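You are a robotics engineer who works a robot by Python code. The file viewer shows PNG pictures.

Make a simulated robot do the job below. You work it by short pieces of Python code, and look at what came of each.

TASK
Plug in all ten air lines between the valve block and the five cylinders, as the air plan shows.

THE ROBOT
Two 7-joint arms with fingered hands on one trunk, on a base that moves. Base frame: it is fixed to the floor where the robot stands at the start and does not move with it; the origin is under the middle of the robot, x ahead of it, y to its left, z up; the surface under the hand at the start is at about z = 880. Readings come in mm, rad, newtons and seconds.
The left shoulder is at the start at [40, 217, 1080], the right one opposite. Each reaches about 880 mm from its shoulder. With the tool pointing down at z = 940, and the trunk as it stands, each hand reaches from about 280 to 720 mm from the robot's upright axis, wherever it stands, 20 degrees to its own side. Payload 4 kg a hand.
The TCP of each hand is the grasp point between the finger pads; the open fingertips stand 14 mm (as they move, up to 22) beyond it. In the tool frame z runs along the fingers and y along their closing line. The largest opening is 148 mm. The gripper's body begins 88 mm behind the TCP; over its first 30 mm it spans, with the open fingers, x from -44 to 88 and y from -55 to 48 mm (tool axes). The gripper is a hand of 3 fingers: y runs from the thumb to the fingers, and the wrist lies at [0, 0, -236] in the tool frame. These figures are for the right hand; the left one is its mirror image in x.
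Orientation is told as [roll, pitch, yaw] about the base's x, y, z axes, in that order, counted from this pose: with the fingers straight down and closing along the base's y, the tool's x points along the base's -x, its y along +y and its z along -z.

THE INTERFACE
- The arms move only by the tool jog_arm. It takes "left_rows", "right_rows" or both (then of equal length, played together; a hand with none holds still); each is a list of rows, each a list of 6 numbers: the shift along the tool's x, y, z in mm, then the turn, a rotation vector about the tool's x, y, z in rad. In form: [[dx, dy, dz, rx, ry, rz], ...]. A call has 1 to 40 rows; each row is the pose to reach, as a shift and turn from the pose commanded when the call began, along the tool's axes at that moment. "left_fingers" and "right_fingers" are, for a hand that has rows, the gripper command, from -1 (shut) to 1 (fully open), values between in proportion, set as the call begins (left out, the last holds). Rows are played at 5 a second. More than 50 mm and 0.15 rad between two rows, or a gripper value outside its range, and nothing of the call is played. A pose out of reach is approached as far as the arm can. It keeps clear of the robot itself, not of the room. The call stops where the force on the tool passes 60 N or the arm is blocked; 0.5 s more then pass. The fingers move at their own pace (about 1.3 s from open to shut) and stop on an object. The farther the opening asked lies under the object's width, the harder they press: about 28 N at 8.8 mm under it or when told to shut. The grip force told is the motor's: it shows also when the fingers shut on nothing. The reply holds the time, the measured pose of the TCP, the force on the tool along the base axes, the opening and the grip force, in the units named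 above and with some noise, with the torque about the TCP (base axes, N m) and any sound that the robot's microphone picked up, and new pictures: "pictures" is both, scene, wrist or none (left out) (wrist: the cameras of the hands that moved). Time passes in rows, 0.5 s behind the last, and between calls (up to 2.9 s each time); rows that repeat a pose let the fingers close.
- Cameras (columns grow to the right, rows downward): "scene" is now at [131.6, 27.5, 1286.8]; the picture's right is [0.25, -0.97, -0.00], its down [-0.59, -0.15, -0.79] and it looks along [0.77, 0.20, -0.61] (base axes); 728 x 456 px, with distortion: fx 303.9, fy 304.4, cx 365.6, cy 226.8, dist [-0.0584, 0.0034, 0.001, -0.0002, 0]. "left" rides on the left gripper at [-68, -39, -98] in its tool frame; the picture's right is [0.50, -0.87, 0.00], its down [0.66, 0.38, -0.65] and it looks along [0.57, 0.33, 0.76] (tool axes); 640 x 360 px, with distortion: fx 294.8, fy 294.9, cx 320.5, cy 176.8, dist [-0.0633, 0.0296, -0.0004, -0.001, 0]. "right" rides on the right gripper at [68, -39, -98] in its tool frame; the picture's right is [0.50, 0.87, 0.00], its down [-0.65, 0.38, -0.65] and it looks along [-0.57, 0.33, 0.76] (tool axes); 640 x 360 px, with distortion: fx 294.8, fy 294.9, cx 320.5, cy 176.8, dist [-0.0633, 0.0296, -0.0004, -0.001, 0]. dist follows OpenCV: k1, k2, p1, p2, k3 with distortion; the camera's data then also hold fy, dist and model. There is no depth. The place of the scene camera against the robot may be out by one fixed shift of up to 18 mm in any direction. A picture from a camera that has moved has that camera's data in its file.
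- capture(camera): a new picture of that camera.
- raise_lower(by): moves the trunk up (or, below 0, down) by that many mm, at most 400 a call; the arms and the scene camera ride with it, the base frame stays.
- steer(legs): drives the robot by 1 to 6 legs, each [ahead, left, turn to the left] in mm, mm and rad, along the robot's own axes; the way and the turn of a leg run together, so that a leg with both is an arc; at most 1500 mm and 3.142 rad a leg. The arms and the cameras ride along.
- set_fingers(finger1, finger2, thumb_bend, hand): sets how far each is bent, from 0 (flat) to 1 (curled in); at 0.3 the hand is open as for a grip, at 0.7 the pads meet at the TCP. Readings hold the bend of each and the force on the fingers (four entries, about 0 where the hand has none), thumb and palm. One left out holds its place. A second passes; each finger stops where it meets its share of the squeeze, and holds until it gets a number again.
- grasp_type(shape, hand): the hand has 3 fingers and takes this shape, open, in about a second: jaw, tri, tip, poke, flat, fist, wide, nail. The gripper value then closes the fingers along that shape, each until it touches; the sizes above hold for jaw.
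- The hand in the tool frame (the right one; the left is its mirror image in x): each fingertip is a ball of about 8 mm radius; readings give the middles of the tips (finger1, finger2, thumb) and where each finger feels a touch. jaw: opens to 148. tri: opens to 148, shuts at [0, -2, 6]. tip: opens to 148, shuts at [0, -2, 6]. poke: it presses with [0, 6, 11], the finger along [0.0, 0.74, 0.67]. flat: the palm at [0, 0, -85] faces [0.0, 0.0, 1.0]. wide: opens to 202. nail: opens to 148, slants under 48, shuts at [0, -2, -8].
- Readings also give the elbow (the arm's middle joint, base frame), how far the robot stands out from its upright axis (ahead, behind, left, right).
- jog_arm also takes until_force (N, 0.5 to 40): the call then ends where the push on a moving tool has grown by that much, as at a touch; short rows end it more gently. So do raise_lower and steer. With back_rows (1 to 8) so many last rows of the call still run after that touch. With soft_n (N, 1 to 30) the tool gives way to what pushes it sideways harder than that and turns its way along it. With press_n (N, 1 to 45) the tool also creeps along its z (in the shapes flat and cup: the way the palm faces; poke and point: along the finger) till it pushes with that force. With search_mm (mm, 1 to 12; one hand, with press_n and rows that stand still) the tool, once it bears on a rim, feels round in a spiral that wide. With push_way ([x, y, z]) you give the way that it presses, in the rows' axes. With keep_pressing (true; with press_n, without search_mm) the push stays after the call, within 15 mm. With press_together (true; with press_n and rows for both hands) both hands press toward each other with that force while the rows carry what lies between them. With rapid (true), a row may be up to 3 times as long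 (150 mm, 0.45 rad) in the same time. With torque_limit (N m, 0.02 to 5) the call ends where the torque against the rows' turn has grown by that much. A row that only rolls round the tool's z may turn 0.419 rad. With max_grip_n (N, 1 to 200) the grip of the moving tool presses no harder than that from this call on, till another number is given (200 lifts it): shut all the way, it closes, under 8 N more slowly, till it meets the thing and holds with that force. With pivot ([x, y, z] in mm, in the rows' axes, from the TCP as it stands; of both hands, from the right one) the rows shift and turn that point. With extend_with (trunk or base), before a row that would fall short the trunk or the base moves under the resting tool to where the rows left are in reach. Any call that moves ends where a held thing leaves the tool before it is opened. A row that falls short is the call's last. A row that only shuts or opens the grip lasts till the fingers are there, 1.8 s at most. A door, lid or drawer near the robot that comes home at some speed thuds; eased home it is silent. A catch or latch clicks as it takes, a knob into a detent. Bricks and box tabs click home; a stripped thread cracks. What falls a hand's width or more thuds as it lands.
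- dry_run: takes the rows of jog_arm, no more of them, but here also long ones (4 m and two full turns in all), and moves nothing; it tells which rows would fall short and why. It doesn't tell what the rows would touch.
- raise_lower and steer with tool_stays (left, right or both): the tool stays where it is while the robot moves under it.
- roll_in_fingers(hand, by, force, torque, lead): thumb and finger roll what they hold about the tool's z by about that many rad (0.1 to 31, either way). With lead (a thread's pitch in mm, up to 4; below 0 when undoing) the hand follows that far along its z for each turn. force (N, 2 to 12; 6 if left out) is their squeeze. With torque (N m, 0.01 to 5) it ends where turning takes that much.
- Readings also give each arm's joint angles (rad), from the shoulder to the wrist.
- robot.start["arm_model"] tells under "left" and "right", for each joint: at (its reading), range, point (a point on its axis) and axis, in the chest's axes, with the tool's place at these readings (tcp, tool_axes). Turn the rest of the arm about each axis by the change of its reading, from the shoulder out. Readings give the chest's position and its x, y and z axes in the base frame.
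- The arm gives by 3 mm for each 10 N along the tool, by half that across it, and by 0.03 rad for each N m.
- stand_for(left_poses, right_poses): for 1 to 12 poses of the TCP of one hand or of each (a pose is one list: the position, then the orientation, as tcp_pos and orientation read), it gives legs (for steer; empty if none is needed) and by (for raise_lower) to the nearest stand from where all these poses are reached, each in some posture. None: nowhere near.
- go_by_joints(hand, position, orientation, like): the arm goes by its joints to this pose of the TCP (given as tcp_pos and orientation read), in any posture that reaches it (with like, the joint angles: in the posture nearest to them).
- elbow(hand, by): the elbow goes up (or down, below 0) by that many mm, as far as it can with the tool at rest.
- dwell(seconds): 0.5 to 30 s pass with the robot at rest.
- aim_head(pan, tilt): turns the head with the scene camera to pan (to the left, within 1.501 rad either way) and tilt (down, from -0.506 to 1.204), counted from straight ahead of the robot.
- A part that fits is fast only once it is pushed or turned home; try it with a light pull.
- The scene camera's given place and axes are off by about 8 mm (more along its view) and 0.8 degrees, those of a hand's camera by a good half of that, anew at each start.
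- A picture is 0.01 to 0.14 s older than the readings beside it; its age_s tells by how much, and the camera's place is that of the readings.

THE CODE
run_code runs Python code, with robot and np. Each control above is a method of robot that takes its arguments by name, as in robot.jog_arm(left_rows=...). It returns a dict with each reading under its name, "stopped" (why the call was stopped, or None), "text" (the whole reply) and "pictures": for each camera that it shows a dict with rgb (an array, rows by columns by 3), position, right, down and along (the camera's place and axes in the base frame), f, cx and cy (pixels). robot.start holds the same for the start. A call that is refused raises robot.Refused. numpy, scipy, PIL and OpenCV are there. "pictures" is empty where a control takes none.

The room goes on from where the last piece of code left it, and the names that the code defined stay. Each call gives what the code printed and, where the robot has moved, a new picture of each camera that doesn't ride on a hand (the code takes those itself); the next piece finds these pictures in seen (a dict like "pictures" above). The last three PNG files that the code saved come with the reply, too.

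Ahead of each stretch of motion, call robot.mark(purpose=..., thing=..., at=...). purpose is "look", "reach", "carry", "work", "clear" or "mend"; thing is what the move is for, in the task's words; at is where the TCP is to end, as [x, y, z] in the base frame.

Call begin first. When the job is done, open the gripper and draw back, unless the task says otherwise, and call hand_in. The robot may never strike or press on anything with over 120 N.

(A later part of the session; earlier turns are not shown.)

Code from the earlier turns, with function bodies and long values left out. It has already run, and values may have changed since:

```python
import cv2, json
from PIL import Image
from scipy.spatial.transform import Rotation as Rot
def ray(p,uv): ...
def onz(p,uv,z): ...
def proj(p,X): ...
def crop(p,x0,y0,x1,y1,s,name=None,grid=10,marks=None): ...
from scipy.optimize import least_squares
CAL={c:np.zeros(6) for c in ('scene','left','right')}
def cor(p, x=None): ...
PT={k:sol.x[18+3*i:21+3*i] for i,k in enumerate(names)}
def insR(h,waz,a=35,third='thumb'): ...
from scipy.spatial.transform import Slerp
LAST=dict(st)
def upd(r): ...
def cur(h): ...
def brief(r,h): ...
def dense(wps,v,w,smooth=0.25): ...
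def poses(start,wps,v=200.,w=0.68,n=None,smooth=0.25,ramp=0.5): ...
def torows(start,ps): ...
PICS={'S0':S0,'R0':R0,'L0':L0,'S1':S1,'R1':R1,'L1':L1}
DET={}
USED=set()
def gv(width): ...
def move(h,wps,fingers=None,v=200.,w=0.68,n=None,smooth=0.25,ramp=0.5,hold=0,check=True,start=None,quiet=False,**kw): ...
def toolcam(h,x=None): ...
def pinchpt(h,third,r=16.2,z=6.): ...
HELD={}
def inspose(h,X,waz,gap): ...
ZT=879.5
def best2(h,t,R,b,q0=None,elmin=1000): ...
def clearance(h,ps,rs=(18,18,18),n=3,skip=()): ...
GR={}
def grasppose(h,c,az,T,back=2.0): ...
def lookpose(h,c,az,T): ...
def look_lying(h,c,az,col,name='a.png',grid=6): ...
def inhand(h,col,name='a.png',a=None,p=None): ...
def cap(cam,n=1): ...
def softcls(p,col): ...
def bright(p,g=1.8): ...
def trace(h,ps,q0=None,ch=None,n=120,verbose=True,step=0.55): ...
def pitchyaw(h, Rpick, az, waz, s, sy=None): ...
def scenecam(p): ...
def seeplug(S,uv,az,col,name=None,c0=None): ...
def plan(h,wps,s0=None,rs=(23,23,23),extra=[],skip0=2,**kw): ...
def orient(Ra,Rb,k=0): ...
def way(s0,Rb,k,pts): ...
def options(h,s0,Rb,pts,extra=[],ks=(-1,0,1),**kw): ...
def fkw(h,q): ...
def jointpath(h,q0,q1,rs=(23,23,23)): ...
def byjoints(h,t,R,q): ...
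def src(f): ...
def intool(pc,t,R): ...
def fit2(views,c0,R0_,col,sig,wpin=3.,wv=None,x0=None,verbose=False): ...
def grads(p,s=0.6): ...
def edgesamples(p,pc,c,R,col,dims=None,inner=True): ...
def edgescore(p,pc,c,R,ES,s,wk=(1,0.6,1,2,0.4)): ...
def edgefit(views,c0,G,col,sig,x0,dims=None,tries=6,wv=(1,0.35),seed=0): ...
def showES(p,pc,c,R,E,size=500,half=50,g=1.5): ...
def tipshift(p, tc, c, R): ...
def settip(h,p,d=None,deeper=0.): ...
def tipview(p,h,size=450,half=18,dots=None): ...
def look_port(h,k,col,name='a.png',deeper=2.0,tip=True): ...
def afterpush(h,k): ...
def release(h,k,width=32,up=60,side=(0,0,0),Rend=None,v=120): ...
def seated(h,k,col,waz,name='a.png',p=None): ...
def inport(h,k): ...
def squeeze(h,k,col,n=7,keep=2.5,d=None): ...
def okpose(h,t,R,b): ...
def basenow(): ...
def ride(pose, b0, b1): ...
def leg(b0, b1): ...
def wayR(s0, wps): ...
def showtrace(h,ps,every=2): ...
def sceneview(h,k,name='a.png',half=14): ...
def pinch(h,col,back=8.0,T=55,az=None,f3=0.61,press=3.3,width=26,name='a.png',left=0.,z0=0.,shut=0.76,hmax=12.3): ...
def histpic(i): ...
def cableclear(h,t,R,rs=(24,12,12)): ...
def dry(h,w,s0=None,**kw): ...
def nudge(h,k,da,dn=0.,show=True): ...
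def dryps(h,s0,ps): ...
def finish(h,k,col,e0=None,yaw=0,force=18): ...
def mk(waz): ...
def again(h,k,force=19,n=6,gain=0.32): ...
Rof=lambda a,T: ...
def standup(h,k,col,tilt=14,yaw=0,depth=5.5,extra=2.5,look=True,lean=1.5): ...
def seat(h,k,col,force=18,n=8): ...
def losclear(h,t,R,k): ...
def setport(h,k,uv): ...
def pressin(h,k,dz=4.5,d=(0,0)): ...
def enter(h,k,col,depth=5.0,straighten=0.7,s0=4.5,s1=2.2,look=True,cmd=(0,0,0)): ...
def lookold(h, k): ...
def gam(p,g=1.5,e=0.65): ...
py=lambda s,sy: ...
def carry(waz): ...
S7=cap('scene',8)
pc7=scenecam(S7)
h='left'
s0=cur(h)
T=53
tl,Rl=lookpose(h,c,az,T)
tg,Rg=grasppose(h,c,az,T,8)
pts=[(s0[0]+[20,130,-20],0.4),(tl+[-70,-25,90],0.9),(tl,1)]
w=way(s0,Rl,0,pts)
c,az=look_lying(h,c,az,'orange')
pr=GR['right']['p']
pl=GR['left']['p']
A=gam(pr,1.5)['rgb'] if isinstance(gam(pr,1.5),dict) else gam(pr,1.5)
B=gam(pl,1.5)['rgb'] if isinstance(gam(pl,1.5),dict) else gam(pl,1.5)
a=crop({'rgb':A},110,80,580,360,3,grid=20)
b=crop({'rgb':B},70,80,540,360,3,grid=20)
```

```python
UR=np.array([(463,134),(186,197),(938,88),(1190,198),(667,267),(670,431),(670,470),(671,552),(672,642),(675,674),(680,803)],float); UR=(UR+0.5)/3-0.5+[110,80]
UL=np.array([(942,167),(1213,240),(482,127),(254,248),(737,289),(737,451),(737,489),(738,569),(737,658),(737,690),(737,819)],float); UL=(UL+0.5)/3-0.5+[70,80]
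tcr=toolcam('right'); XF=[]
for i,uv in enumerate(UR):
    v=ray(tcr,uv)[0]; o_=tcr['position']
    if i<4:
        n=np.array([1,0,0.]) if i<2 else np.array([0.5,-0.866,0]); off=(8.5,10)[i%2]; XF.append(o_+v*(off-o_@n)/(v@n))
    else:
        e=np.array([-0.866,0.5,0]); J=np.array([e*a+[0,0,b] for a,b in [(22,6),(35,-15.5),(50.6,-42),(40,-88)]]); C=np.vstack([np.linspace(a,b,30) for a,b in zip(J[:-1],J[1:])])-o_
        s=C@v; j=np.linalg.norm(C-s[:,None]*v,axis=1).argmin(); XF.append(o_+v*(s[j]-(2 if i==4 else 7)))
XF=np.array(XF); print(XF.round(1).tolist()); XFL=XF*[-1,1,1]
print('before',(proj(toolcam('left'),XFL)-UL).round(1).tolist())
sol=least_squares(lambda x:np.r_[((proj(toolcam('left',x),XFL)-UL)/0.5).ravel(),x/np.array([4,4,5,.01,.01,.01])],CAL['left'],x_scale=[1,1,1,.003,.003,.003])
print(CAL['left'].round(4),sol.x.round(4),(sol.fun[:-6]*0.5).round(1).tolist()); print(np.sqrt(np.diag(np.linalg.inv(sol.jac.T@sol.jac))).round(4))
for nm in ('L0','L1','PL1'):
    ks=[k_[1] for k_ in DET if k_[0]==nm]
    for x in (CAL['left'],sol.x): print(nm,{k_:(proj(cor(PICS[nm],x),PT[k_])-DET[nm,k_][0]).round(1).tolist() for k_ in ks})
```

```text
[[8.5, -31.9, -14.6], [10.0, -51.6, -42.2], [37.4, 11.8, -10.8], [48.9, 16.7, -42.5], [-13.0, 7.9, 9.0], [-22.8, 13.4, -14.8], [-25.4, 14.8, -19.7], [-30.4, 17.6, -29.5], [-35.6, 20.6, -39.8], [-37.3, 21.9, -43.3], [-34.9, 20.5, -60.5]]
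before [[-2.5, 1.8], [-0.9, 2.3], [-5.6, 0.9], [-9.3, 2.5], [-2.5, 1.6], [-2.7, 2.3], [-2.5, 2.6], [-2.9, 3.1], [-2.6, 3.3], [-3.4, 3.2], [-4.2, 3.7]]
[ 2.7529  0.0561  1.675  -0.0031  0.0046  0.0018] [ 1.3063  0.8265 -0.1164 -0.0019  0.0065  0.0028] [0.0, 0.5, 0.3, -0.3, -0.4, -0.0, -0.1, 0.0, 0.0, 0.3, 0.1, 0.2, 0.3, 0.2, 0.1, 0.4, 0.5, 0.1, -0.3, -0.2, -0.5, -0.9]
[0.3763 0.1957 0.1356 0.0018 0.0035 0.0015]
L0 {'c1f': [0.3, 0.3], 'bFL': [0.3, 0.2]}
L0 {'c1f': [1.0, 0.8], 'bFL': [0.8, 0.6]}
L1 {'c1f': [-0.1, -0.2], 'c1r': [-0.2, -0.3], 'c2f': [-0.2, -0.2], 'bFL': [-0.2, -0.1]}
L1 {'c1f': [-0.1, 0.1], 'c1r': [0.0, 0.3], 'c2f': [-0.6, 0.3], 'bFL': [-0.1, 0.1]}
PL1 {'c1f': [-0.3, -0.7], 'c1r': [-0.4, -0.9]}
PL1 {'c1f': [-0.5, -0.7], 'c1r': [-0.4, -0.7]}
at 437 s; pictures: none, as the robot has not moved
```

```python
CAL['left']=sol.x.copy()
c,az=look_lying(h,c,az,'orange',name='b.png')
if abs(az-3)<6 and np.linalg.norm(c[:2]-[972.5,675.5])<4: p=pinch(h,'orange',back=8,T=53,width=24,press=3.5)
```

```text
plug [973.7 677.4 885.7] az 1.0 {'x': [0.84, 1.27, 0.33, -0.0, 0.0, -0.01], 'n': '', 'rms': 235.1}
down None F [0.4, -0.8, 4.3] [0.0, 0.2, 0.0, 0.1, 3.7, 0.0] tip heights [9.1 9.4] [None, [23.8, 9.0, 11.2], [5.8, -20.4, 15.0]]
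shut F [-0.9, 0.4, 0.9] [0.0, 11.1, 0.0, 0.1, 12.8, 0.0] [[-20.4, 11.3, 5.9], [5.1, 11.1, 4.5], [-0.6, -12.4, 6.1]]
pinch in plug frame [-6.   0.5  1.2] turn [ 0.21  0.04 -0.02] third [ 9.1  4.1 21.6] pair gap 24.2 pin [-11.7   6.7  30.4]  247.5
at 440 s; pictures: scene, b.png, a.png
```

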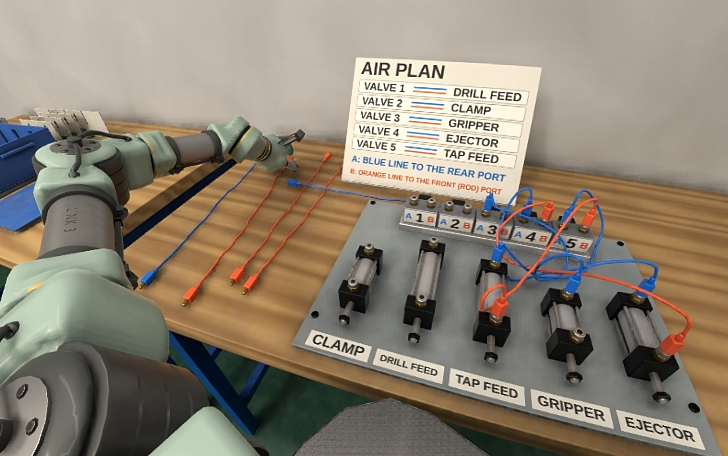

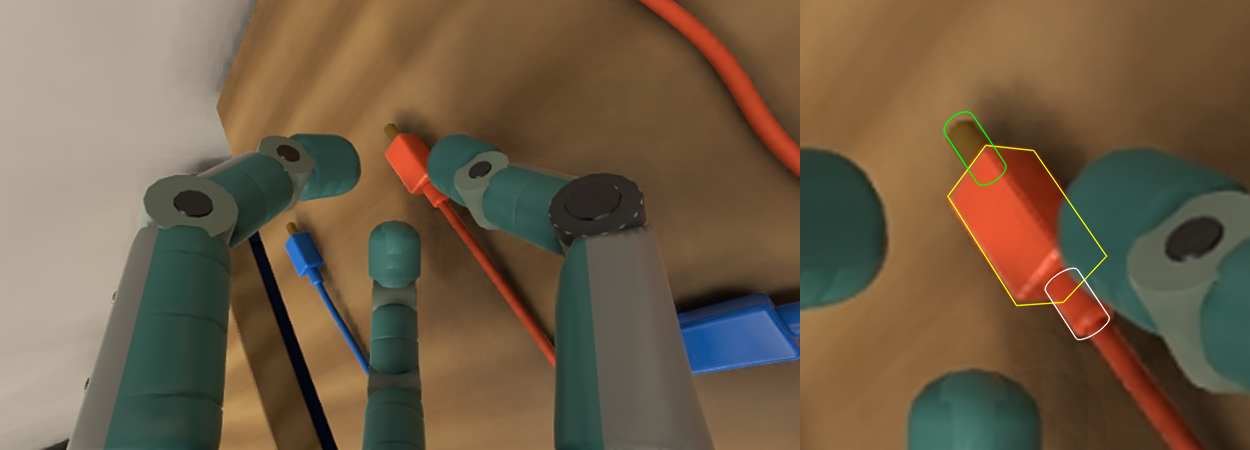

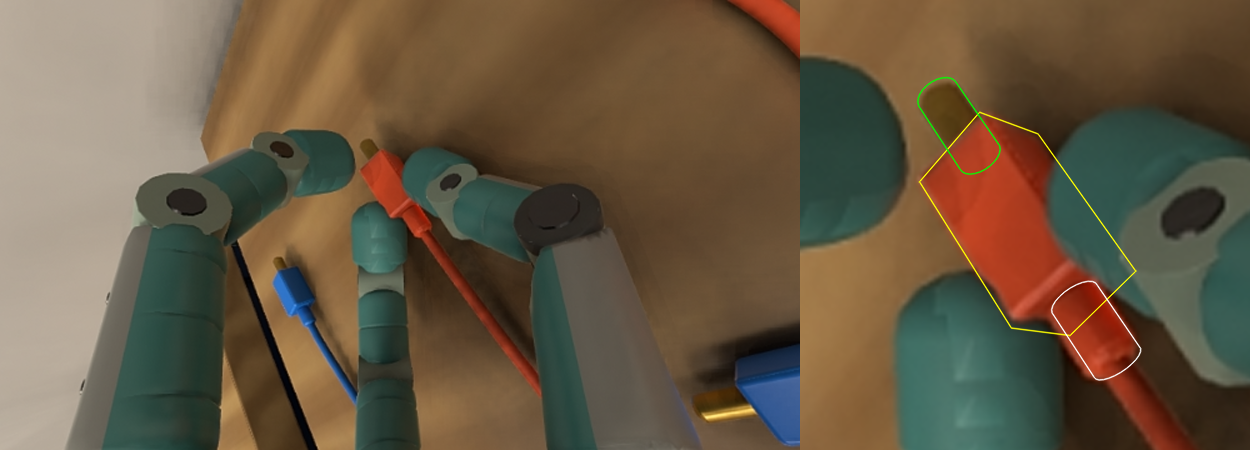

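```python
s0=cur(h); k='v3B'; Rp=s0[1]; az=GR[h]['az']; waz=44
ti,Ri=inspose(h,PT[k],waz,11); O=lambda s,sy:pitchyaw(h,Rp,az,waz,s,sy)
w1=wayR(s0,[(s0[0]+[-5,0,30],Rp),((850,685,1100),O(0.4,0.3)),((760,690,1300),O(0.8,0.8)),((735,550,1320),O(0.8,1))])
ps1=poses(s0,w1,v=180); s1=ps1[-1]
w2=wayR(s1,[((735,530,1230),O(0.8,1)),((755,330,1130),O(0.9,1)),(ti+[20,15,70],Ri),(ti+[10,5,10],Ri),(ti,Ri)])
ps2=poses(s1,w2,v=160)
print(len(ps1),len(ps2),clearance(h,ps1[3:]+ps2,(24,12,12))); showtrace(h,ps1+ps2,3); print(dryps(h,s0,ps1+ps2[::2]+[ps2[-1]]))
```

```text
19 20 [(-1.3, 'plug v3A', 'f1', 35), (13.8, 'plug v4A', 'th', 35), (19.4, 'port v3B', 'f1', 35)]
no solution at 9 D 653
left hand would fall short: row 10, 11, 12, 13, 14, 15, 16, 17, 18, 19, 20, 21, 22 (row 10: the arm is stretched; short by 4.0 mm and 0.017 rad; another posture
at 440 s; pictures: scene
```

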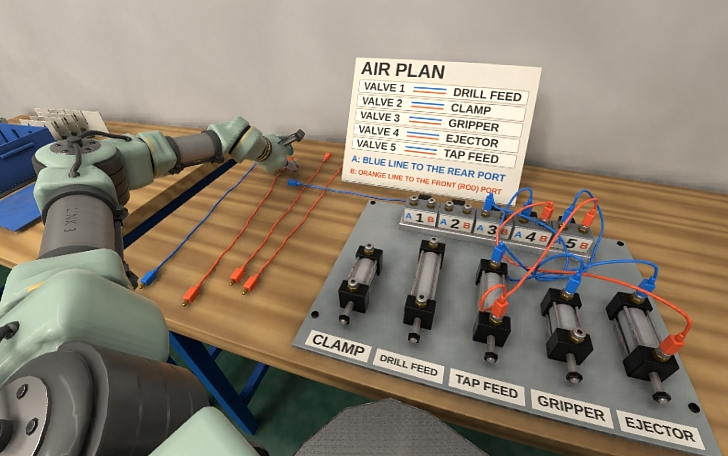

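```python
w1=wayR(s0,[(s0[0]+[-5,0,30],Rp),((870,678,1130),O(0,0.0)),((790,665,1385),O(-0.1,0.1)),((790,520,1420),O(-0.1,0.3))])
ps1=poses(s0,w1,v=190); s1=ps1[-1]
w2=wayR(s1,[((785,495,1350),O(-0.05,0.35)),((765,390,1250),O(0.25,0.6)),((750,270,1140),O(0.7,0.9)),(ti+[16,0,70],Ri),(ti+[8,-2,14],Ri),(ti,Ri)])
ps2=poses(s1,w2,v=160)
print(len(ps1),len(ps2),clearance(h,ps1[3:]+ps2,(24,12,12))); showtrace(h,ps1+ps2,3); print(dryps(h,s0,ps1+ps2[::2]+[ps2[-1]]))
```

```text
Traceback (most recent call last):
  File "code245", line 1, in <module>
    w1=wayR(s0,[(s0[0]+[-5,0,30],Rp),((870,678,1130),O(0,0.0)),((790,665,1385),O(-0.1,0.1)),((790,520,1420),O(-0.1,0.3))])
                                                                               ~^^^^^^^^^^
  File "code244", line 2, in <lambda>
    ti,Ri=inspose(h,PT[k],waz,11); O=lambda s,sy:pitchyaw(h,Rp,az,waz,s,sy)
                                                 ~~~~~~~~^^^^^^^^^^^^^^^^^^
  File "code65", line 5, in pitchyaw
    return Rz(np.radians((waz-az)*sy))@slerp(Rpick,Rn,s)
                                       ~~~~~^^^^^^^^^^^^
  File "code29", line 9, in slerp
    def slerp(Ra,Rb,s): return Slerp([0,1],Rot.from_matrix([Ra,Rb]))(s).as_matrix()
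                               ~~~~~~~~~~~~~~~~~~~~~~~~~~~~~~~~~~~~~^^^
ValueError: Interpolation times must be within the range [0, 1], both inclusive.
at 440 s; pictures: none, as the robot has not moved
```

```python
def slerp(Ra,Rb,s): return Rot.from_rotvec(Rot.from_matrix(Rb@Ra.T).as_rotvec()*s).as_matrix()@Ra
w1=wayR(s0,[(s0[0]+[-5,0,30],Rp),((870,678,1130),O(0,0.0)),((790,665,1385),O(-0.1,0.1)),((790,520,1420),O(-0.1,0.3))])
ps1=poses(s0,w1,v=190); s1=ps1[-1]
w2=wayR(s1,[((785,495,1350),O(-0.05,0.35)),((765,390,1250),O(0.25,0.6)),((750,270,1140),O(0.7,0.9)),(ti+[16,0,70],Ri),(ti+[8,-2,14],Ri),(ti,Ri)])
ps2=poses(s1,w2,v=160)
print(len(ps1),len(ps2),clearance(h,ps1[3:]+ps2,(24,12,12))); showtrace(h,ps1+ps2,3); print(dryps(h,s0,ps1+ps2[::2]+[ps2[-1]]))
```

```text
20 22 [(-1.3, 'plug v3A', 'f1', 38), (13.8, 'plug v4A', 'th', 38), (19.4, 'port v3B', 'f1', 38)]
cost 1.00 end [ 1.7  0.5 -1.3  0.9 -1.8  2.  -0.8] elbow [ 631.  441. 1115.] min margin 0.15 (j1) elbow z options 1055..1226
0 [963. 679. 904.] [ 1.96  1.37 -2.19  1.3  -2.17  0.63 -1.52] [ 508.  738. 1100.]
3 [930. 679. 994.] [ 1.97  1.48 -1.83  1.46 -2.29  1.04 -1.79] [ 479.  761. 1096.]
6 [ 886.  678. 1095.] [ 2.41  1.49 -1.95  1.55 -2.37  1.43 -1.99] [ 465.  769. 1113.]
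9 [ 849.  674. 1199.] [ 2.41  1.42 -1.65  1.55 -2.53  1.79 -2.19] [ 474.  758. 1140.]
12 [ 815.  668. 1304.] [ 2.74  1.26 -1.82  1.44 -2.57  1.95 -2.29] [ 469.  742. 1203.]
15 [ 791.  619. 1392.] [ 2.81  1.03 -1.86  1.33 -2.61  2.05 -2.24] [ 465.  699. 1276.]
18 [ 790.  527. 1418.] [ 2.76  0.81 -1.91  1.28 -2.62  2.11 -2.04] [ 472.  635. 1329.]
21 [ 788.  511. 1397.] [ 2.77  0.8  -1.97  1.35 -2.59  2.12 -1.94] [ 472.  633. 1330.]
24 [ 779.  463. 1321.] [ 2.67  0.76 -1.98  1.44 -2.57  2.29 -1.77] [ 493.  612. 1326.]
27 [ 767.  398. 1258.] [ 2.55  0.62 -1.99  1.3  -2.39  2.41 -1.62] [ 517.  554. 1331.]
30 [ 758.  334. 1199.] [ 2.37  0.55 -1.9   1.11 -2.21  2.46 -1.46] [ 551.  513. 1305.]
33 [ 752.  269. 1142.] [ 2.14  0.51 -1.72  0.92 -2.08  2.48 -1.28] [ 588.  476. 1256.]
36 [ 760.  192. 1093.] [ 1.93  0.41 -1.53  0.71 -1.92  2.35 -1.13] [ 611.  429. 1203.]
39 [ 756.  147. 1019.] [ 1.7   0.43 -1.32  0.8  -1.84  2.12 -0.89] [ 628.  429. 1133.]
every row is in reach
at 440 s; pictures: scene
```

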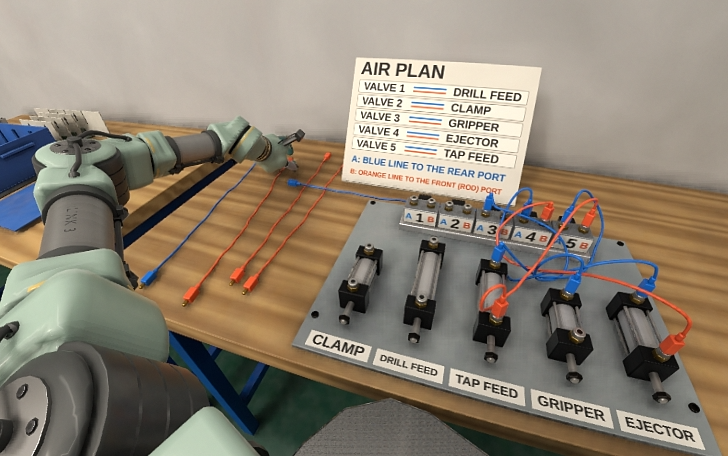

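```python
robot.mark(purpose='carry',thing='orange line to valve port 3B',at=ti.round().tolist())
r=move(h,w1,v=190,start=s0)
p=inhand(h,'orange','a.png')
S=cap('scene',3); Image.fromarray(crop(bright(S,1.15),120,0,440,330,3)).save('b.png')
```

```text
stopped: None | t 444.9 | chest [140.8, 282.5, 1080.8]
tcp_pos [785.8, 520.1, 1419.9]; orientation [0.77, -0.853, -0.676]; ft_force [0.3, 0.3, -1.0]; wrist_torque [0.01, -0.02, -0.04]; grip_width 17.3; gripper_force 10.0; bend [0.61, 0.7, 0.68]; finger forces [0.0, 10.7, 0.0, 0.0, 10.9, 0.0]; fingertips [[-20.4, 11.3, 5.9], [6.0, 9.5, 4.1], [-0.7, -12.9, 6.5]]; joint angles [2.719, 0.819, -1.805, 1.312, -2.738, 2.211, -2.094]; elbow [478.2, 631.5, 1325.8]
  * left_touch: [-, [6.1, 5.2, 6.5], [1.7, -8.3, 7.0]]
  * left joints allow a turn about the tool's z of: [1.047, -5.061]
pinch in plug frame [-6.7  0.2  0.3] turn [0.26 0.06 0.02] third [ 8.4  5.  21.4] pair gap 23.5 pin [-11.3   7.3  30.8]  233.1
at 448 s; pictures: scene, a.png, b.png
```

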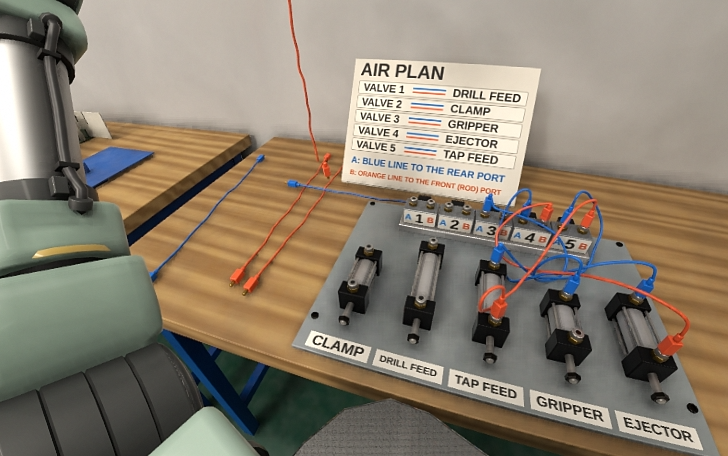

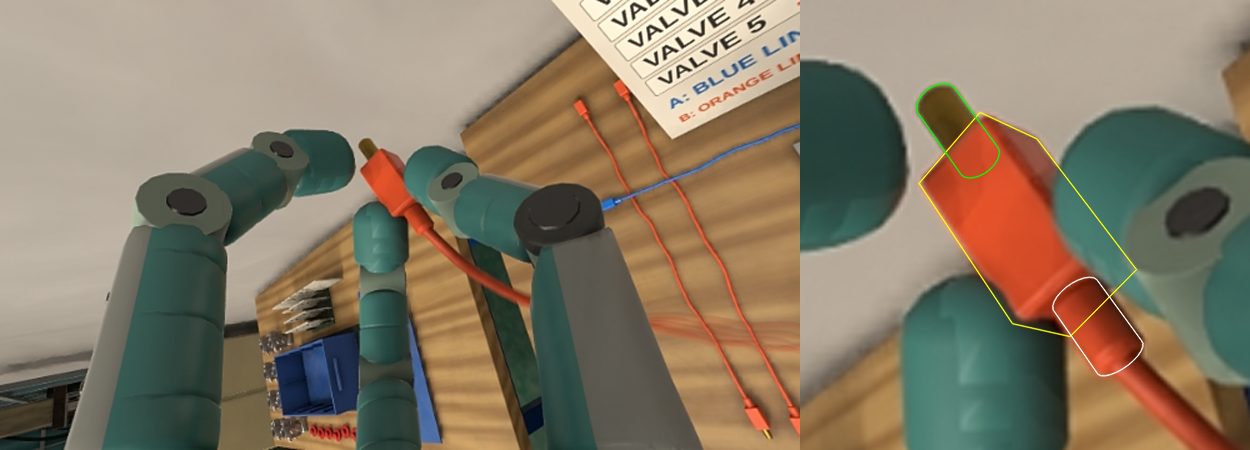

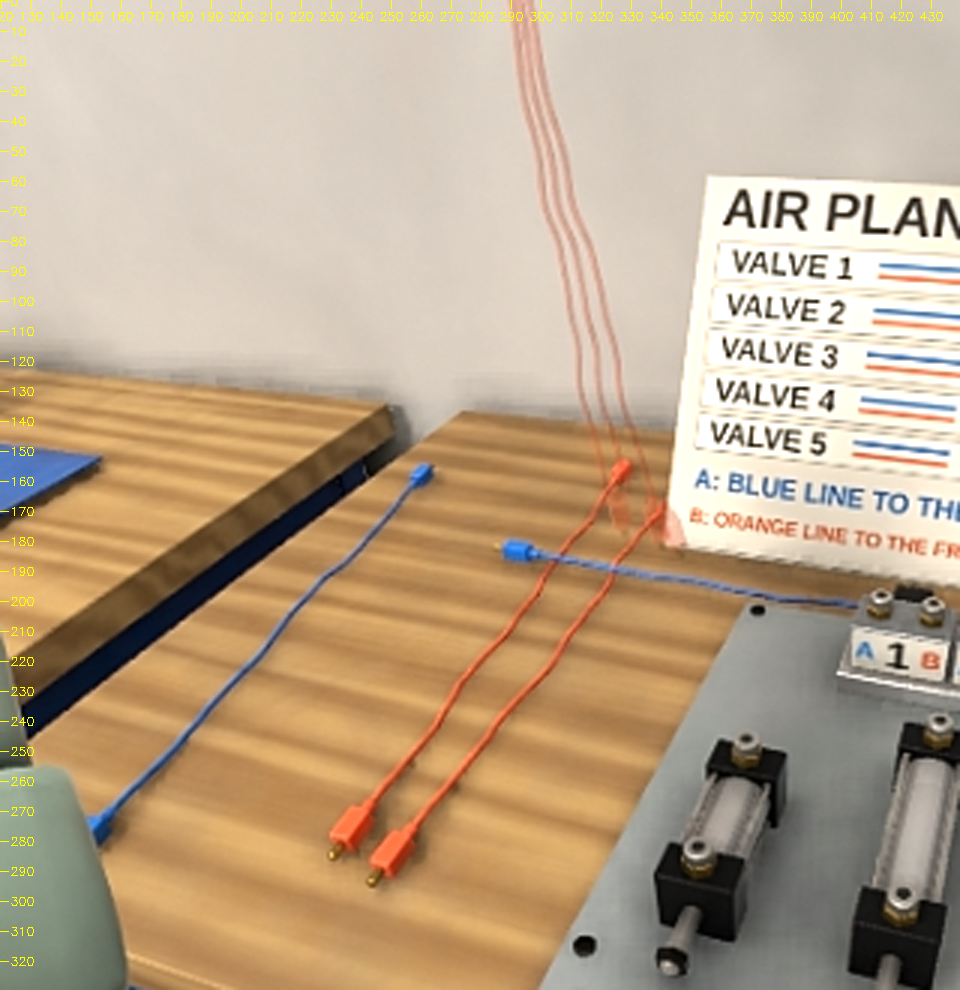

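```python
S=cap('scene',1); pL=cap(h,1); pcs=cor(S); pcl=cor(pL)
for z in (930,950,970,990): print(z,onz(pcs,(334,170),z).round(),proj(pcl,onz(pcs,(334,170),z)).round())
Image.fromarray(np.hstack([crop(bright(S,1.15),280,100,400,220,6),crop(pL,400,120,640,360,3,grid=20)])).save('a.png')
```

```text
930 [877. 510. 930.] [539. 125.]
950 [842. 497. 950.] [557. 137.]
970 [807. 484. 970.] [578. 152.]
990 [772. 472. 990.] [604. 169.]
at 451 s; pictures: a.png
```

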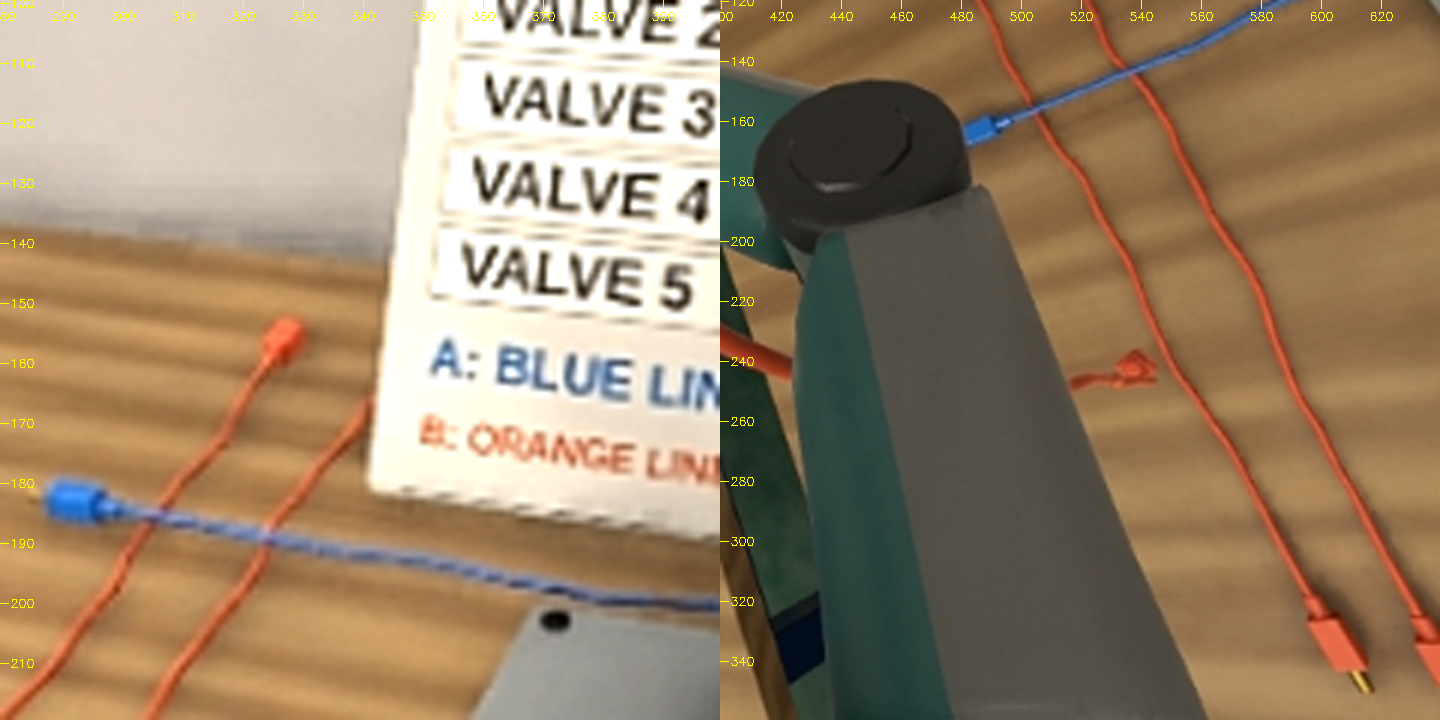

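```python
print(onz(pcl,(538,243),985).round())
base_=S7['rgbf']
def hang(S):
    m=softcls(S,'orange')[0]*(1-cv2.dilate(softcls(S7,'orange')[0].astype(np.float32),np.ones((3,3))))
    m=cv2.blur(m.astype(np.float32),(5,7)); m[:,:200]=0; m[:,460:]=0; m[:100]=0; m[260:]=0
    v,u=np.unravel_index(m.argmax(),m.shape); return u,v,round(float(m.max()),2)
out=[]
for i in range(24):
    S=cap('scene',1); out.append(hang(S))
print(out); Image.fromarray(crop(bright(S,1.15),200,60,440,260,4)).save('a.png')
```

```text
[711. 585. 985.]
[(316, 195, 0.96), (340, 188, 1.0), (344, 180, 0.99), (341, 177, 0.98), (333, 170, 0.86), (326, 172, 0.98), (311, 172, 0.96), (302, 178, 1.0), (292, 178, 1.0), (285, 182, 1.0), (280, 186, 1.0), (278, 191, 1.0), (282, 194, 1.0), (289, 196, 1.0), (299, 203, 0.97), (309, 196, 1.0), (319, 190, 0.92), (330, 192, 1.0), (340, 188, 1.0), (342, 181, 0.98), (339, 178, 0.98), (332, 171, 0.89), (326, 173, 0.99), (318, 177, 0.96)]
at 456 s; pictures: a.png
```

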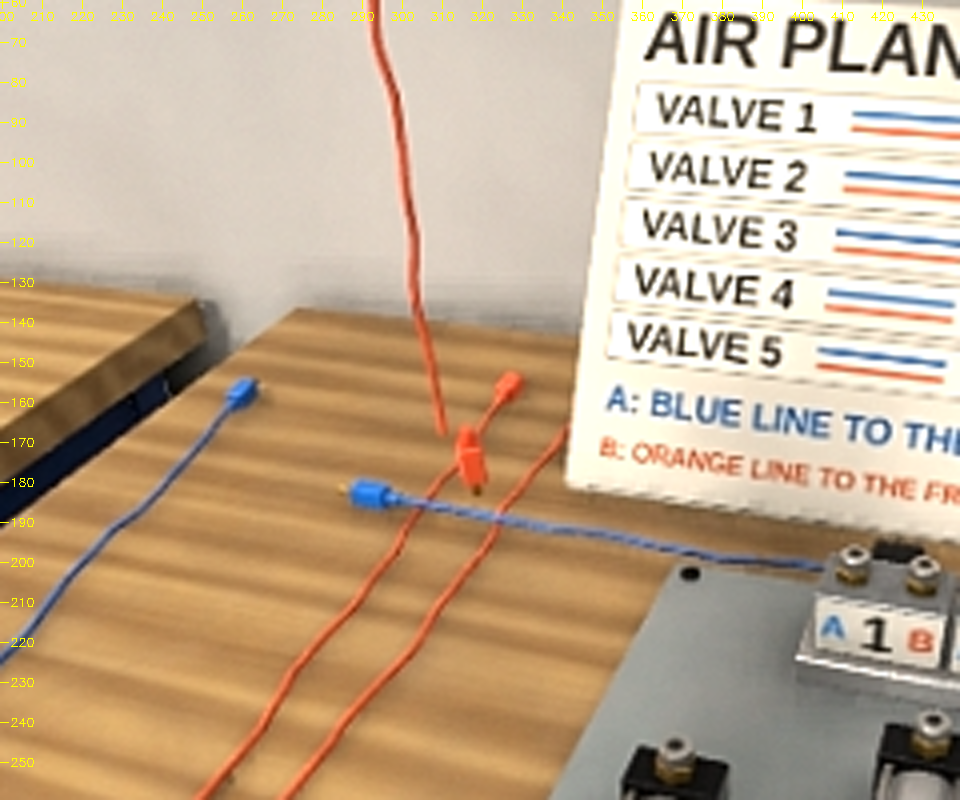

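```python
r=robot.capture(camera='scene'); print([k_ for k_ in r if k_!='pictures'][:8],r.get('clock'),r['text'][:200]); print({k_:v for k_,v in r['pictures']['scene'].items() if k_!='rgb'})
def handaz(R): return np.degrees(np.arctan2(-R[1,2],-R[0,2]))
def inshand(h,X,haz,gap):
    wz=haz
    for i in range(4): t,R=inspose(h,X,wz,gap); wz+=(haz-handaz(R)+180)%360-180
    return t,R,wz
ti,Ri,wz=inshand(h,PT[k],42,11); print(wz,ti.round(1),okpose(h,ti,Ri,None),clearance(h,[(ti,Ri),(ti-[0,0,14],Ri)],(23,12,12),skip=('port v3B',)))
s0=cur(h); waz=wz; ti=ti+[4,-1,0]
head=[(s0[0]+np.array(d,float),s0[1]) for d in ((-9,-15,-8),(-18,-30,-26),(-18,-30,-50),(-18,-30,-75),(-18,-34,-100))]
w2=wayR(head[-1],[((762,430,1275),O(0.1,0.45)),((750,270,1140),O(0.7,0.9)),(ti+[14,0,70],Ri),(ti+[6,-1,16],Ri),(ti,Ri)])
def poses_in(start,wps,v=160.,w=0.68,smooth=0.25,ramp=0.7):
    # as poses, but already under way at the start
    P,Q=dense([start]+[(np.array(a,float),b) for a,b in wps],v,w,smooth)
    ds=np.maximum(np.linalg.norm(np.diff(P,axis=0),axis=1)/v,(Q[1:]*Q[:-1].inv()).magnitude()/w)+1e-9
    s=np.r_[0,np.cumsum(ds)]; T=s[-1]; n=int(np.ceil((T+ramp/2)*5)); tt=np.arange(n)+0.5; vel=np.minimum(1,(n-tt)/(ramp*5)); u=np.cumsum(vel)/vel.sum()*T; u[-1]=T
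    return list(zip(np.stack([np.interp(u,s,P[:,i]) for i in range(3)],1),Slerp(s,Q)(np.clip(u,0,T)).as_matrix()))
ps2=head+poses_in(head[-1],w2,v=150,ramp=1.0)
print(len(ps2),clearance(h,ps2,(23,12,12))); showtrace(h,ps2,3); print(dryps(h,s0,ps2))
```

```text
['stopped', 'text', 'taken'] None taken
{'position': array([ 265.2,  295.7, 1284.7]), 'right': array([ 0.2107, -0.9776, -0.0019]), 'down': array([-0.6181, -0.1317, -0.775 ]), 'along': array([ 0.7574,  0.1645, -0.6319]), 'f': 303.9, 'cx': 365.6, 'cy': 226.8, 'fy': 304.4, 'dist': array([-0.0584,  0.0034,  0.001 , -0.0002,  0.    ]), 'model': 'radial', 'age_s': 0.029}
24.658960893054427 [751.1 144.4 995.4]  0.5/ 0.2 [(5.7, 'plug v3A', 'f1', 0), (8.9, 'plug v4A', 'th', 1), (17.7, 'valves', 'f1', 1)]
24 [(8.9, 'plug v3A', 'f1', 23), (12.1, 'plug v4A', 'th', 23), (21.2, 'port v3B', 'f1', 23)]
no solution at 17 D 648
left hand would fall short: row 19, 20 (row 19: the arm is stretched; short by 25.0 mm and 0.07 rad; another posture of the arm reaches the last pose; with exte
at 459 s; pictures: scene
```

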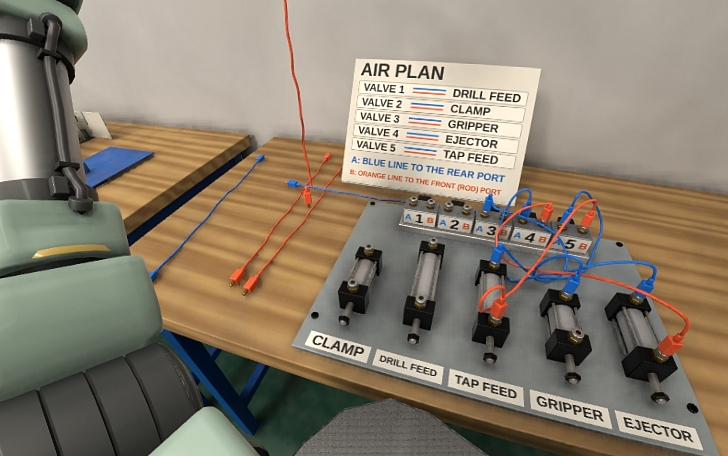

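```python
ti,Ri,waz=inshand(h,PT[k],44,11); ti=ti+[4,-1,0]
w2=wayR(head[-1],[((762,430,1275),O(0.1,0.45)),((752,280,1150),O(0.55,0.9)),(ti+[14,2,72],O(0.78,1)),(ti+[6,-1,18],O(0.93,1)),(ti,Ri)])
ps2=head+poses_in(head[-1],w2,v=150,ramp=1.0)
print(len(ps2),clearance(h,ps2,(23,12,12))); o_=trace(h,ps2); d_=dryps(h,s0,ps2); print(d_)
assert d_.startswith('every') and o_ is not None
rows=torows(s0,ps2); pcs=cor(S7)
Y=[]
for i in range(22):
    u,v,sc=hang(cap('scene',1)); Y.append(onz(pcs,(u,v),980)[:2])
Y=np.array(Y); n=np.arange(len(Y)); fits=[]
for P in np.arange(14,20,0.1):
    A=np.c_[np.ones(len(n)),np.cos(2*np.pi*n/P),np.sin(2*np.pi*n/P)]; x,res_,_,_=np.linalg.lstsq(A,Y,rcond=None); fits.append((res_.sum(),P,x))
_,P,x=min(fits,key=lambda a:a[0]); nmin=(np.arctan2(-x[2,1],-x[1,1])/(2*np.pi)*P); ncall=nmin-P*0.6/1.35
wait=int(round((ncall-(len(Y)-1))%P)); print('centre',x[0].round(),'amp',np.hypot(x[1],x[2]).round(),'period',P,'wait',wait)
for i in range(wait): robot.capture(camera='scene')
robot.mark(purpose='carry',thing='orange line to valve port 3B',at=ti.round().tolist())
r=upd(robot.jog_arm(left_rows=rows)); brief(r,h)
look_port(h,k,'orange',deeper=0.7)
```

```text
24 [(8.1, 'plug v3A', 'f1', 23), (12.3, 'plug v4A', 'th', 23), (21.1, 'port v3B', 'f1', 23)]
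cost 0.42 end [ 1.7  0.3 -1.5  0.6 -1.8  2.3 -1.4] elbow [ 620.  386. 1139.] min margin 0.18 (j5) elbow z options 1102..1190
every row is in reach
centre [724. 503.] amp [33. 32.] period 16.69999999999999 wait 3
stopped: None | t 469.8 | chest [142.6, 280.1, 1079.6]
tcp_pos [755.7, 140.3, 998.3]; orientation [-0.351, 0.485, 0.107]; ft_force [0.4, -0.1, -0.3]; wrist_torque [0.01, 0.0, 0.01]; grip_width 17.6; gripper_force 10.9; bend [0.61, 0.7, 0.68]; finger forces [0.0, 10.8, 0.1, 0.0, 10.9, 0.0]; fingertips [[-20.4, 11.3, 5.9], [6.0, 10.9, 2.9], [-0.7, -12.9, 6.5]]; joint angles [1.714, 0.34, -1.405, 0.621, -1.871, 2.258, -1.318]; elbow [626.3, 395.2, 1132.3]
  * left_touch: [-, [4.6, 4.9, 6.9], [1.3, -8.6, 5.9]]
  * left joints allow a turn about the tool's z of: [1.571, -4.538]
pinch in plug frame [-7.6  0.7  1.9] turn [ 0.17  0.01 -0.01] third [ 8.9  3.4 22. ] pair gap 25.0 pin [-12.3   7.   31. ]  243.4
ports {'v1B': [0.0, -0.1]} shift [-0.4 -1.  -0.4] [-0.0007  0.0001  0.0003]
tip (0.4, 0.0, [0.3]) pin - port [ 7.5 -4.9 11.6] axis [ 0.059  0.002 -0.998] tilt 34.0 port seen False
at 470 s; pictures: scene, a.png
```

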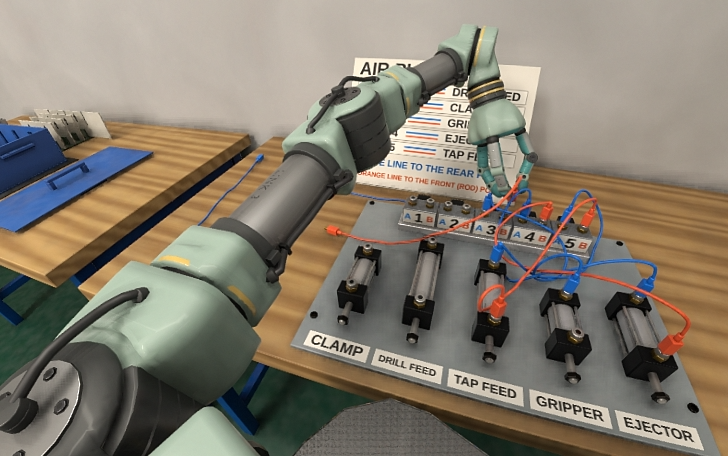

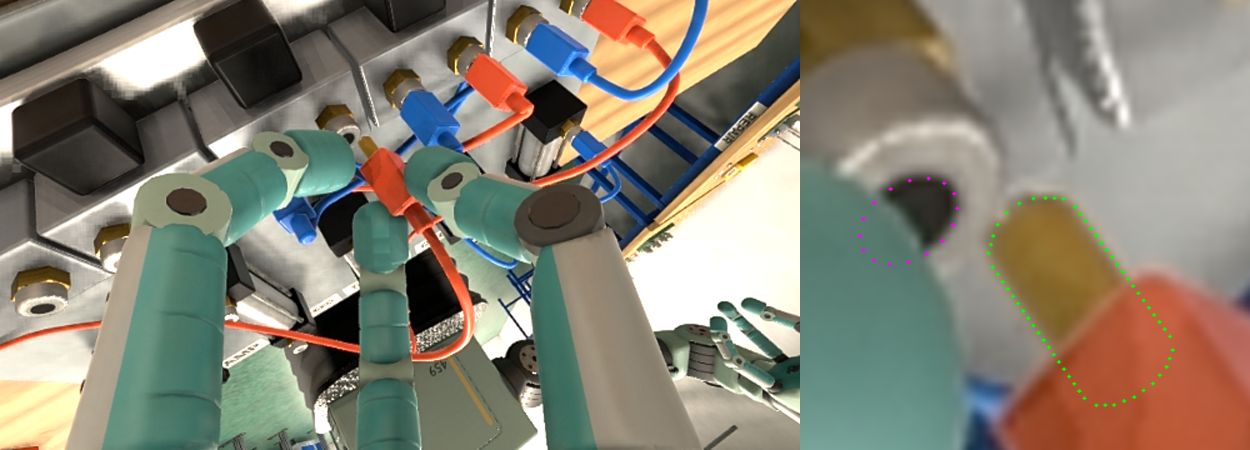

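```python
robot.mark(purpose='work',thing='orange line plug into valve port 3B',at=(GR[h]['pose'][0]-GR[h]['e']-[0,0,5]).round().tolist())
enter(h,k,'orange',straighten=0.5); inport(h,k)
sceneview(h,k,'b.png',half=22)
```

```text
rows 12 stopped: stopped in row 12 (left hand): F [1.6, -0.5, 1.0] [0.0, 11.1, 0.1, 0.0, 12.1, 0.0] []
pinch in plug frame [-8.   0.7  2.1] turn [ 0.19 -0.02 -0.04] third [ 9.1  4.3 21.5] pair gap 25.0 pin [-13.6   6.6  30.9]  251.2
ports {'v1B': [0.0, -0.1]} shift [-0.3 -0.9 -0.5] [-0.0007  0.0001  0.0002]
pin - port [-2.3 -0.5 -4. ] axis [ 0.076 -0.006 -0.997] tilt 35.0 port seen False
in the port: [ 0.  -0.2 -2. ] moved along the view -3.1
at 473 s; pictures: scene, a.png, b.png
```

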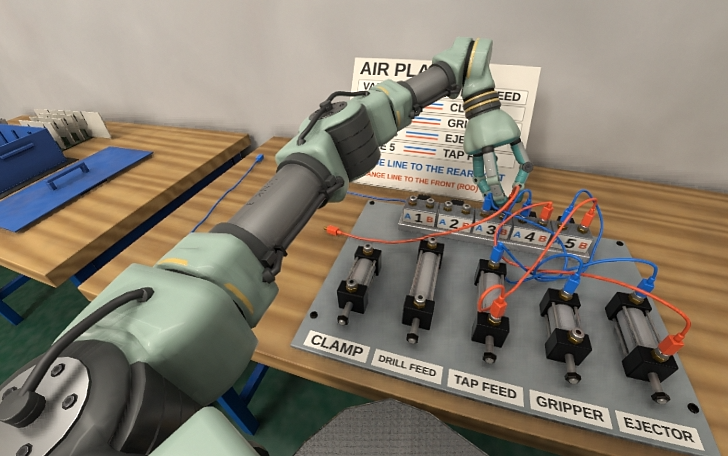

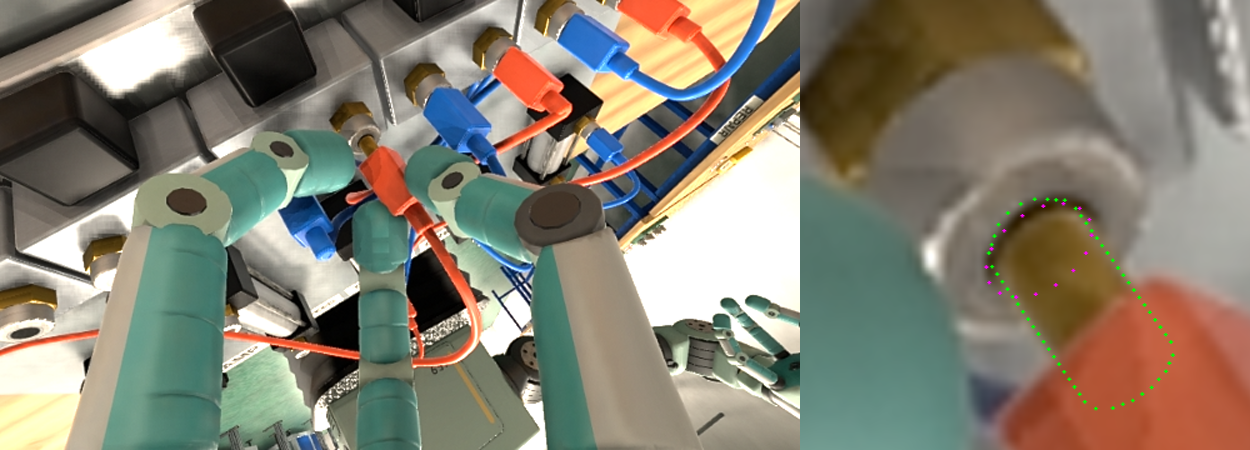

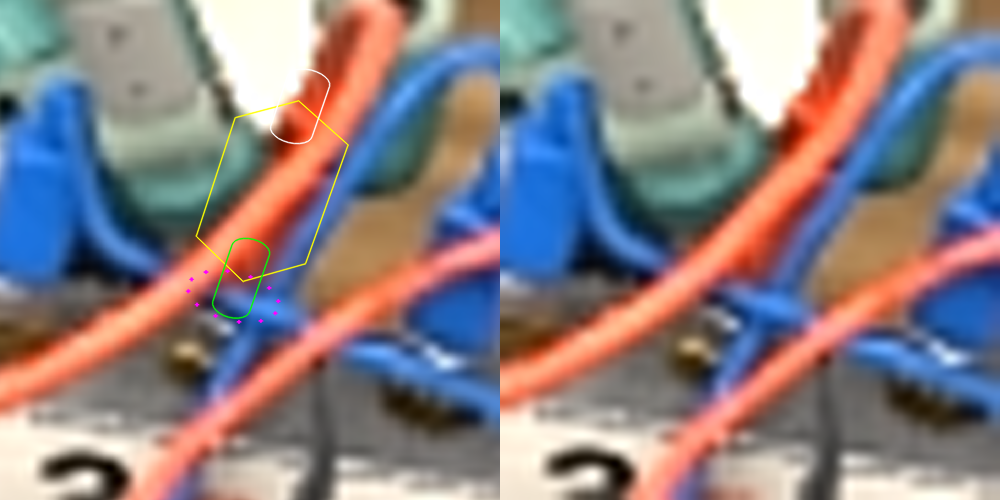

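```python
t,R=GR[h]['pose']; Rw=R@HELD[h][1]; wz=np.degrees(np.arctan2(Rw[1,2],Rw[0,2])); print(wz,handaz(R))
standup(h,k,'orange',depth=5.0,extra=2.2,yaw=45-wz); inport(h,k)
```

```text
30.818562835648688 43.05627134647501
shift of the pinch [ 3.7  0.4 -5.2] waz 31
stopped: None F [-0.4, -2.8, 6.2] [0.1, 10.5, 0.0, 0.0, 13.3, 0.0] []
pinch in plug frame [-5.9  0.7  2. ] turn [ 0.23 -0.14 -0.03] third [ 4.8  6.5 25.7] pair gap 24.7 pin [-5.8  1.3 33.2]  205.0
ports {'v1B': [-0.1, -0.1], 'v3B': [0.1, 0.2]} shift [-0.4 -0.3  0.5] [-0.0007  0.0001 -0.0012]
pin - port [ 0.7  0.4 -4.5] axis [ 0.128  0.054 -0.99 ] tilt 14.0 port seen True
in the port: [ 0.   0.4 -5.5] moved along the view 1.1
at 475 s; pictures: scene, a.png
```

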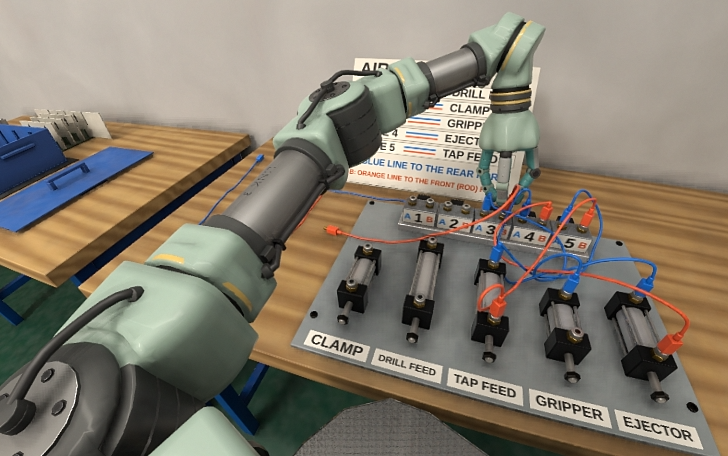

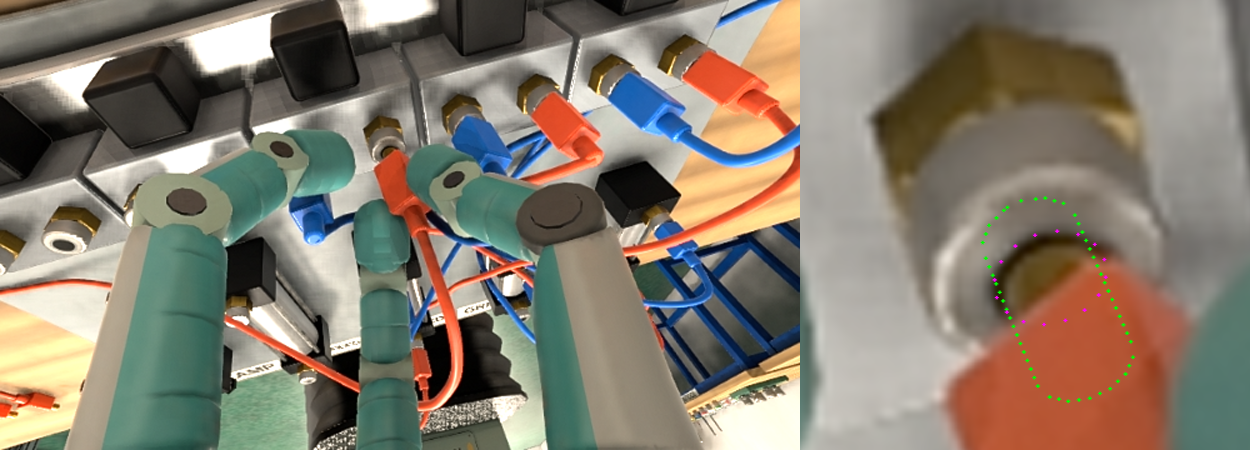

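```python
seat(h,k,'orange',force=19); print(k in USED)
```

```text
pinch - port [-3.8 -1.7 26.1] shift [1.8 0.3] 2.2
stopped: None F [1.6, -0.6, -1.9] [13.0, 14.9, 0.1, 0.1, 18.4, 0.0] [[-3.8, 1.8, 4.2], [10.2, 9.0, 4.8], [-0.4, -11.0, 5.7]] []
tips - port [[8.3, 6.1, 23.7], [-7.1, 9.5, 25.2], [8.2, -7.2, 24.5]] cmd [ 1.6 -0.5  1.1]
stopped: None t 478.9 dz -7.2 F [5.9, -1.5, 14.1] [23.8, 22.9, 0.0, 0.0, 31.0, 0.0] ['heard: snap']
tips - port [[8.9, 7.8, 17.2], [-4.4, 11.0, 17.7], [10.6, -5.6, 17.0]] cmd [-1.2 -1.2 -8.1]
True
at 479 s; pictures: scene, a.png
```

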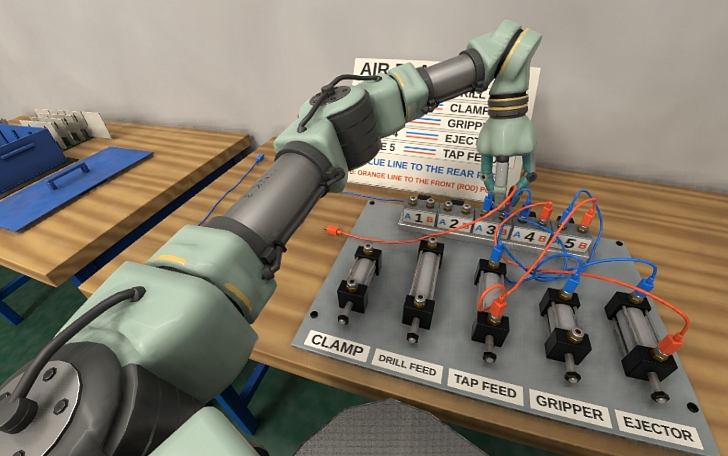

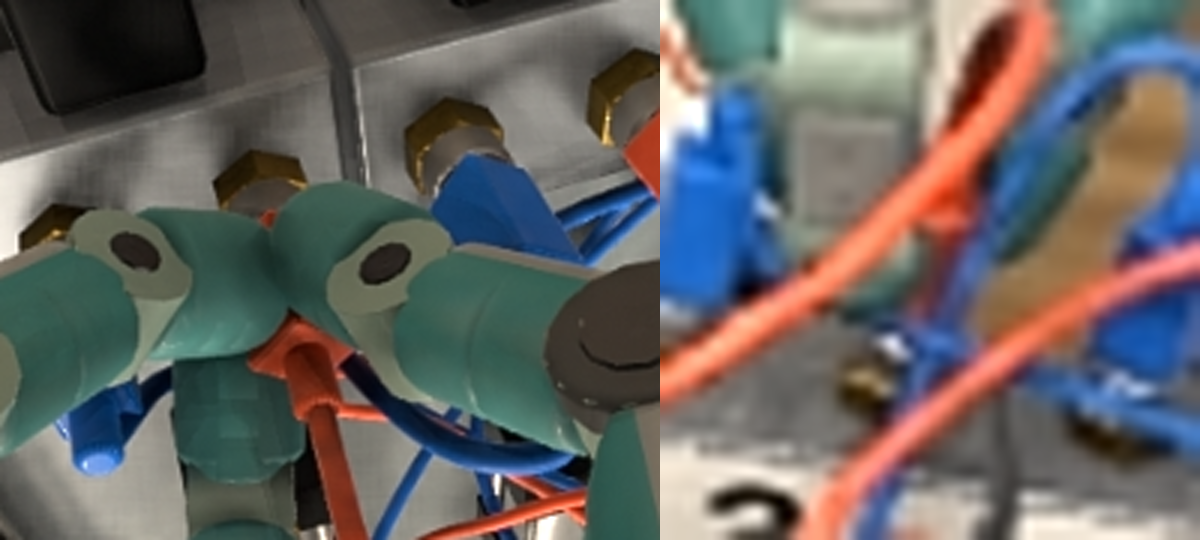

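```python
robot.mark(purpose='clear',thing='orange line plug in valve port 3B',at=[757,155,1062])
r=release(h,k,width=24,up=90,side=(4,10,0))
seated(h,k,'orange',40)
S=cap('scene',8); c,az=seeplug(S,(333,230),95,'orange','b.png')
```

```text
stopped: None t 481.2 F [0.1, 0.4, -0.5] [0.0, 0.0, 0.0, 0.0, 0.0, 0.0] []
gap under the plug [ 0.1 -0.   2.3] {'x': [-2.28, -0.12, 0.09, -0.04, -0.02, -0.03], 'n': '', 'rms': 163.8}
plug [709.7 462.7 885.5] az 79.5 57.0
at 481 s; pictures: scene, a.png, b.png
```

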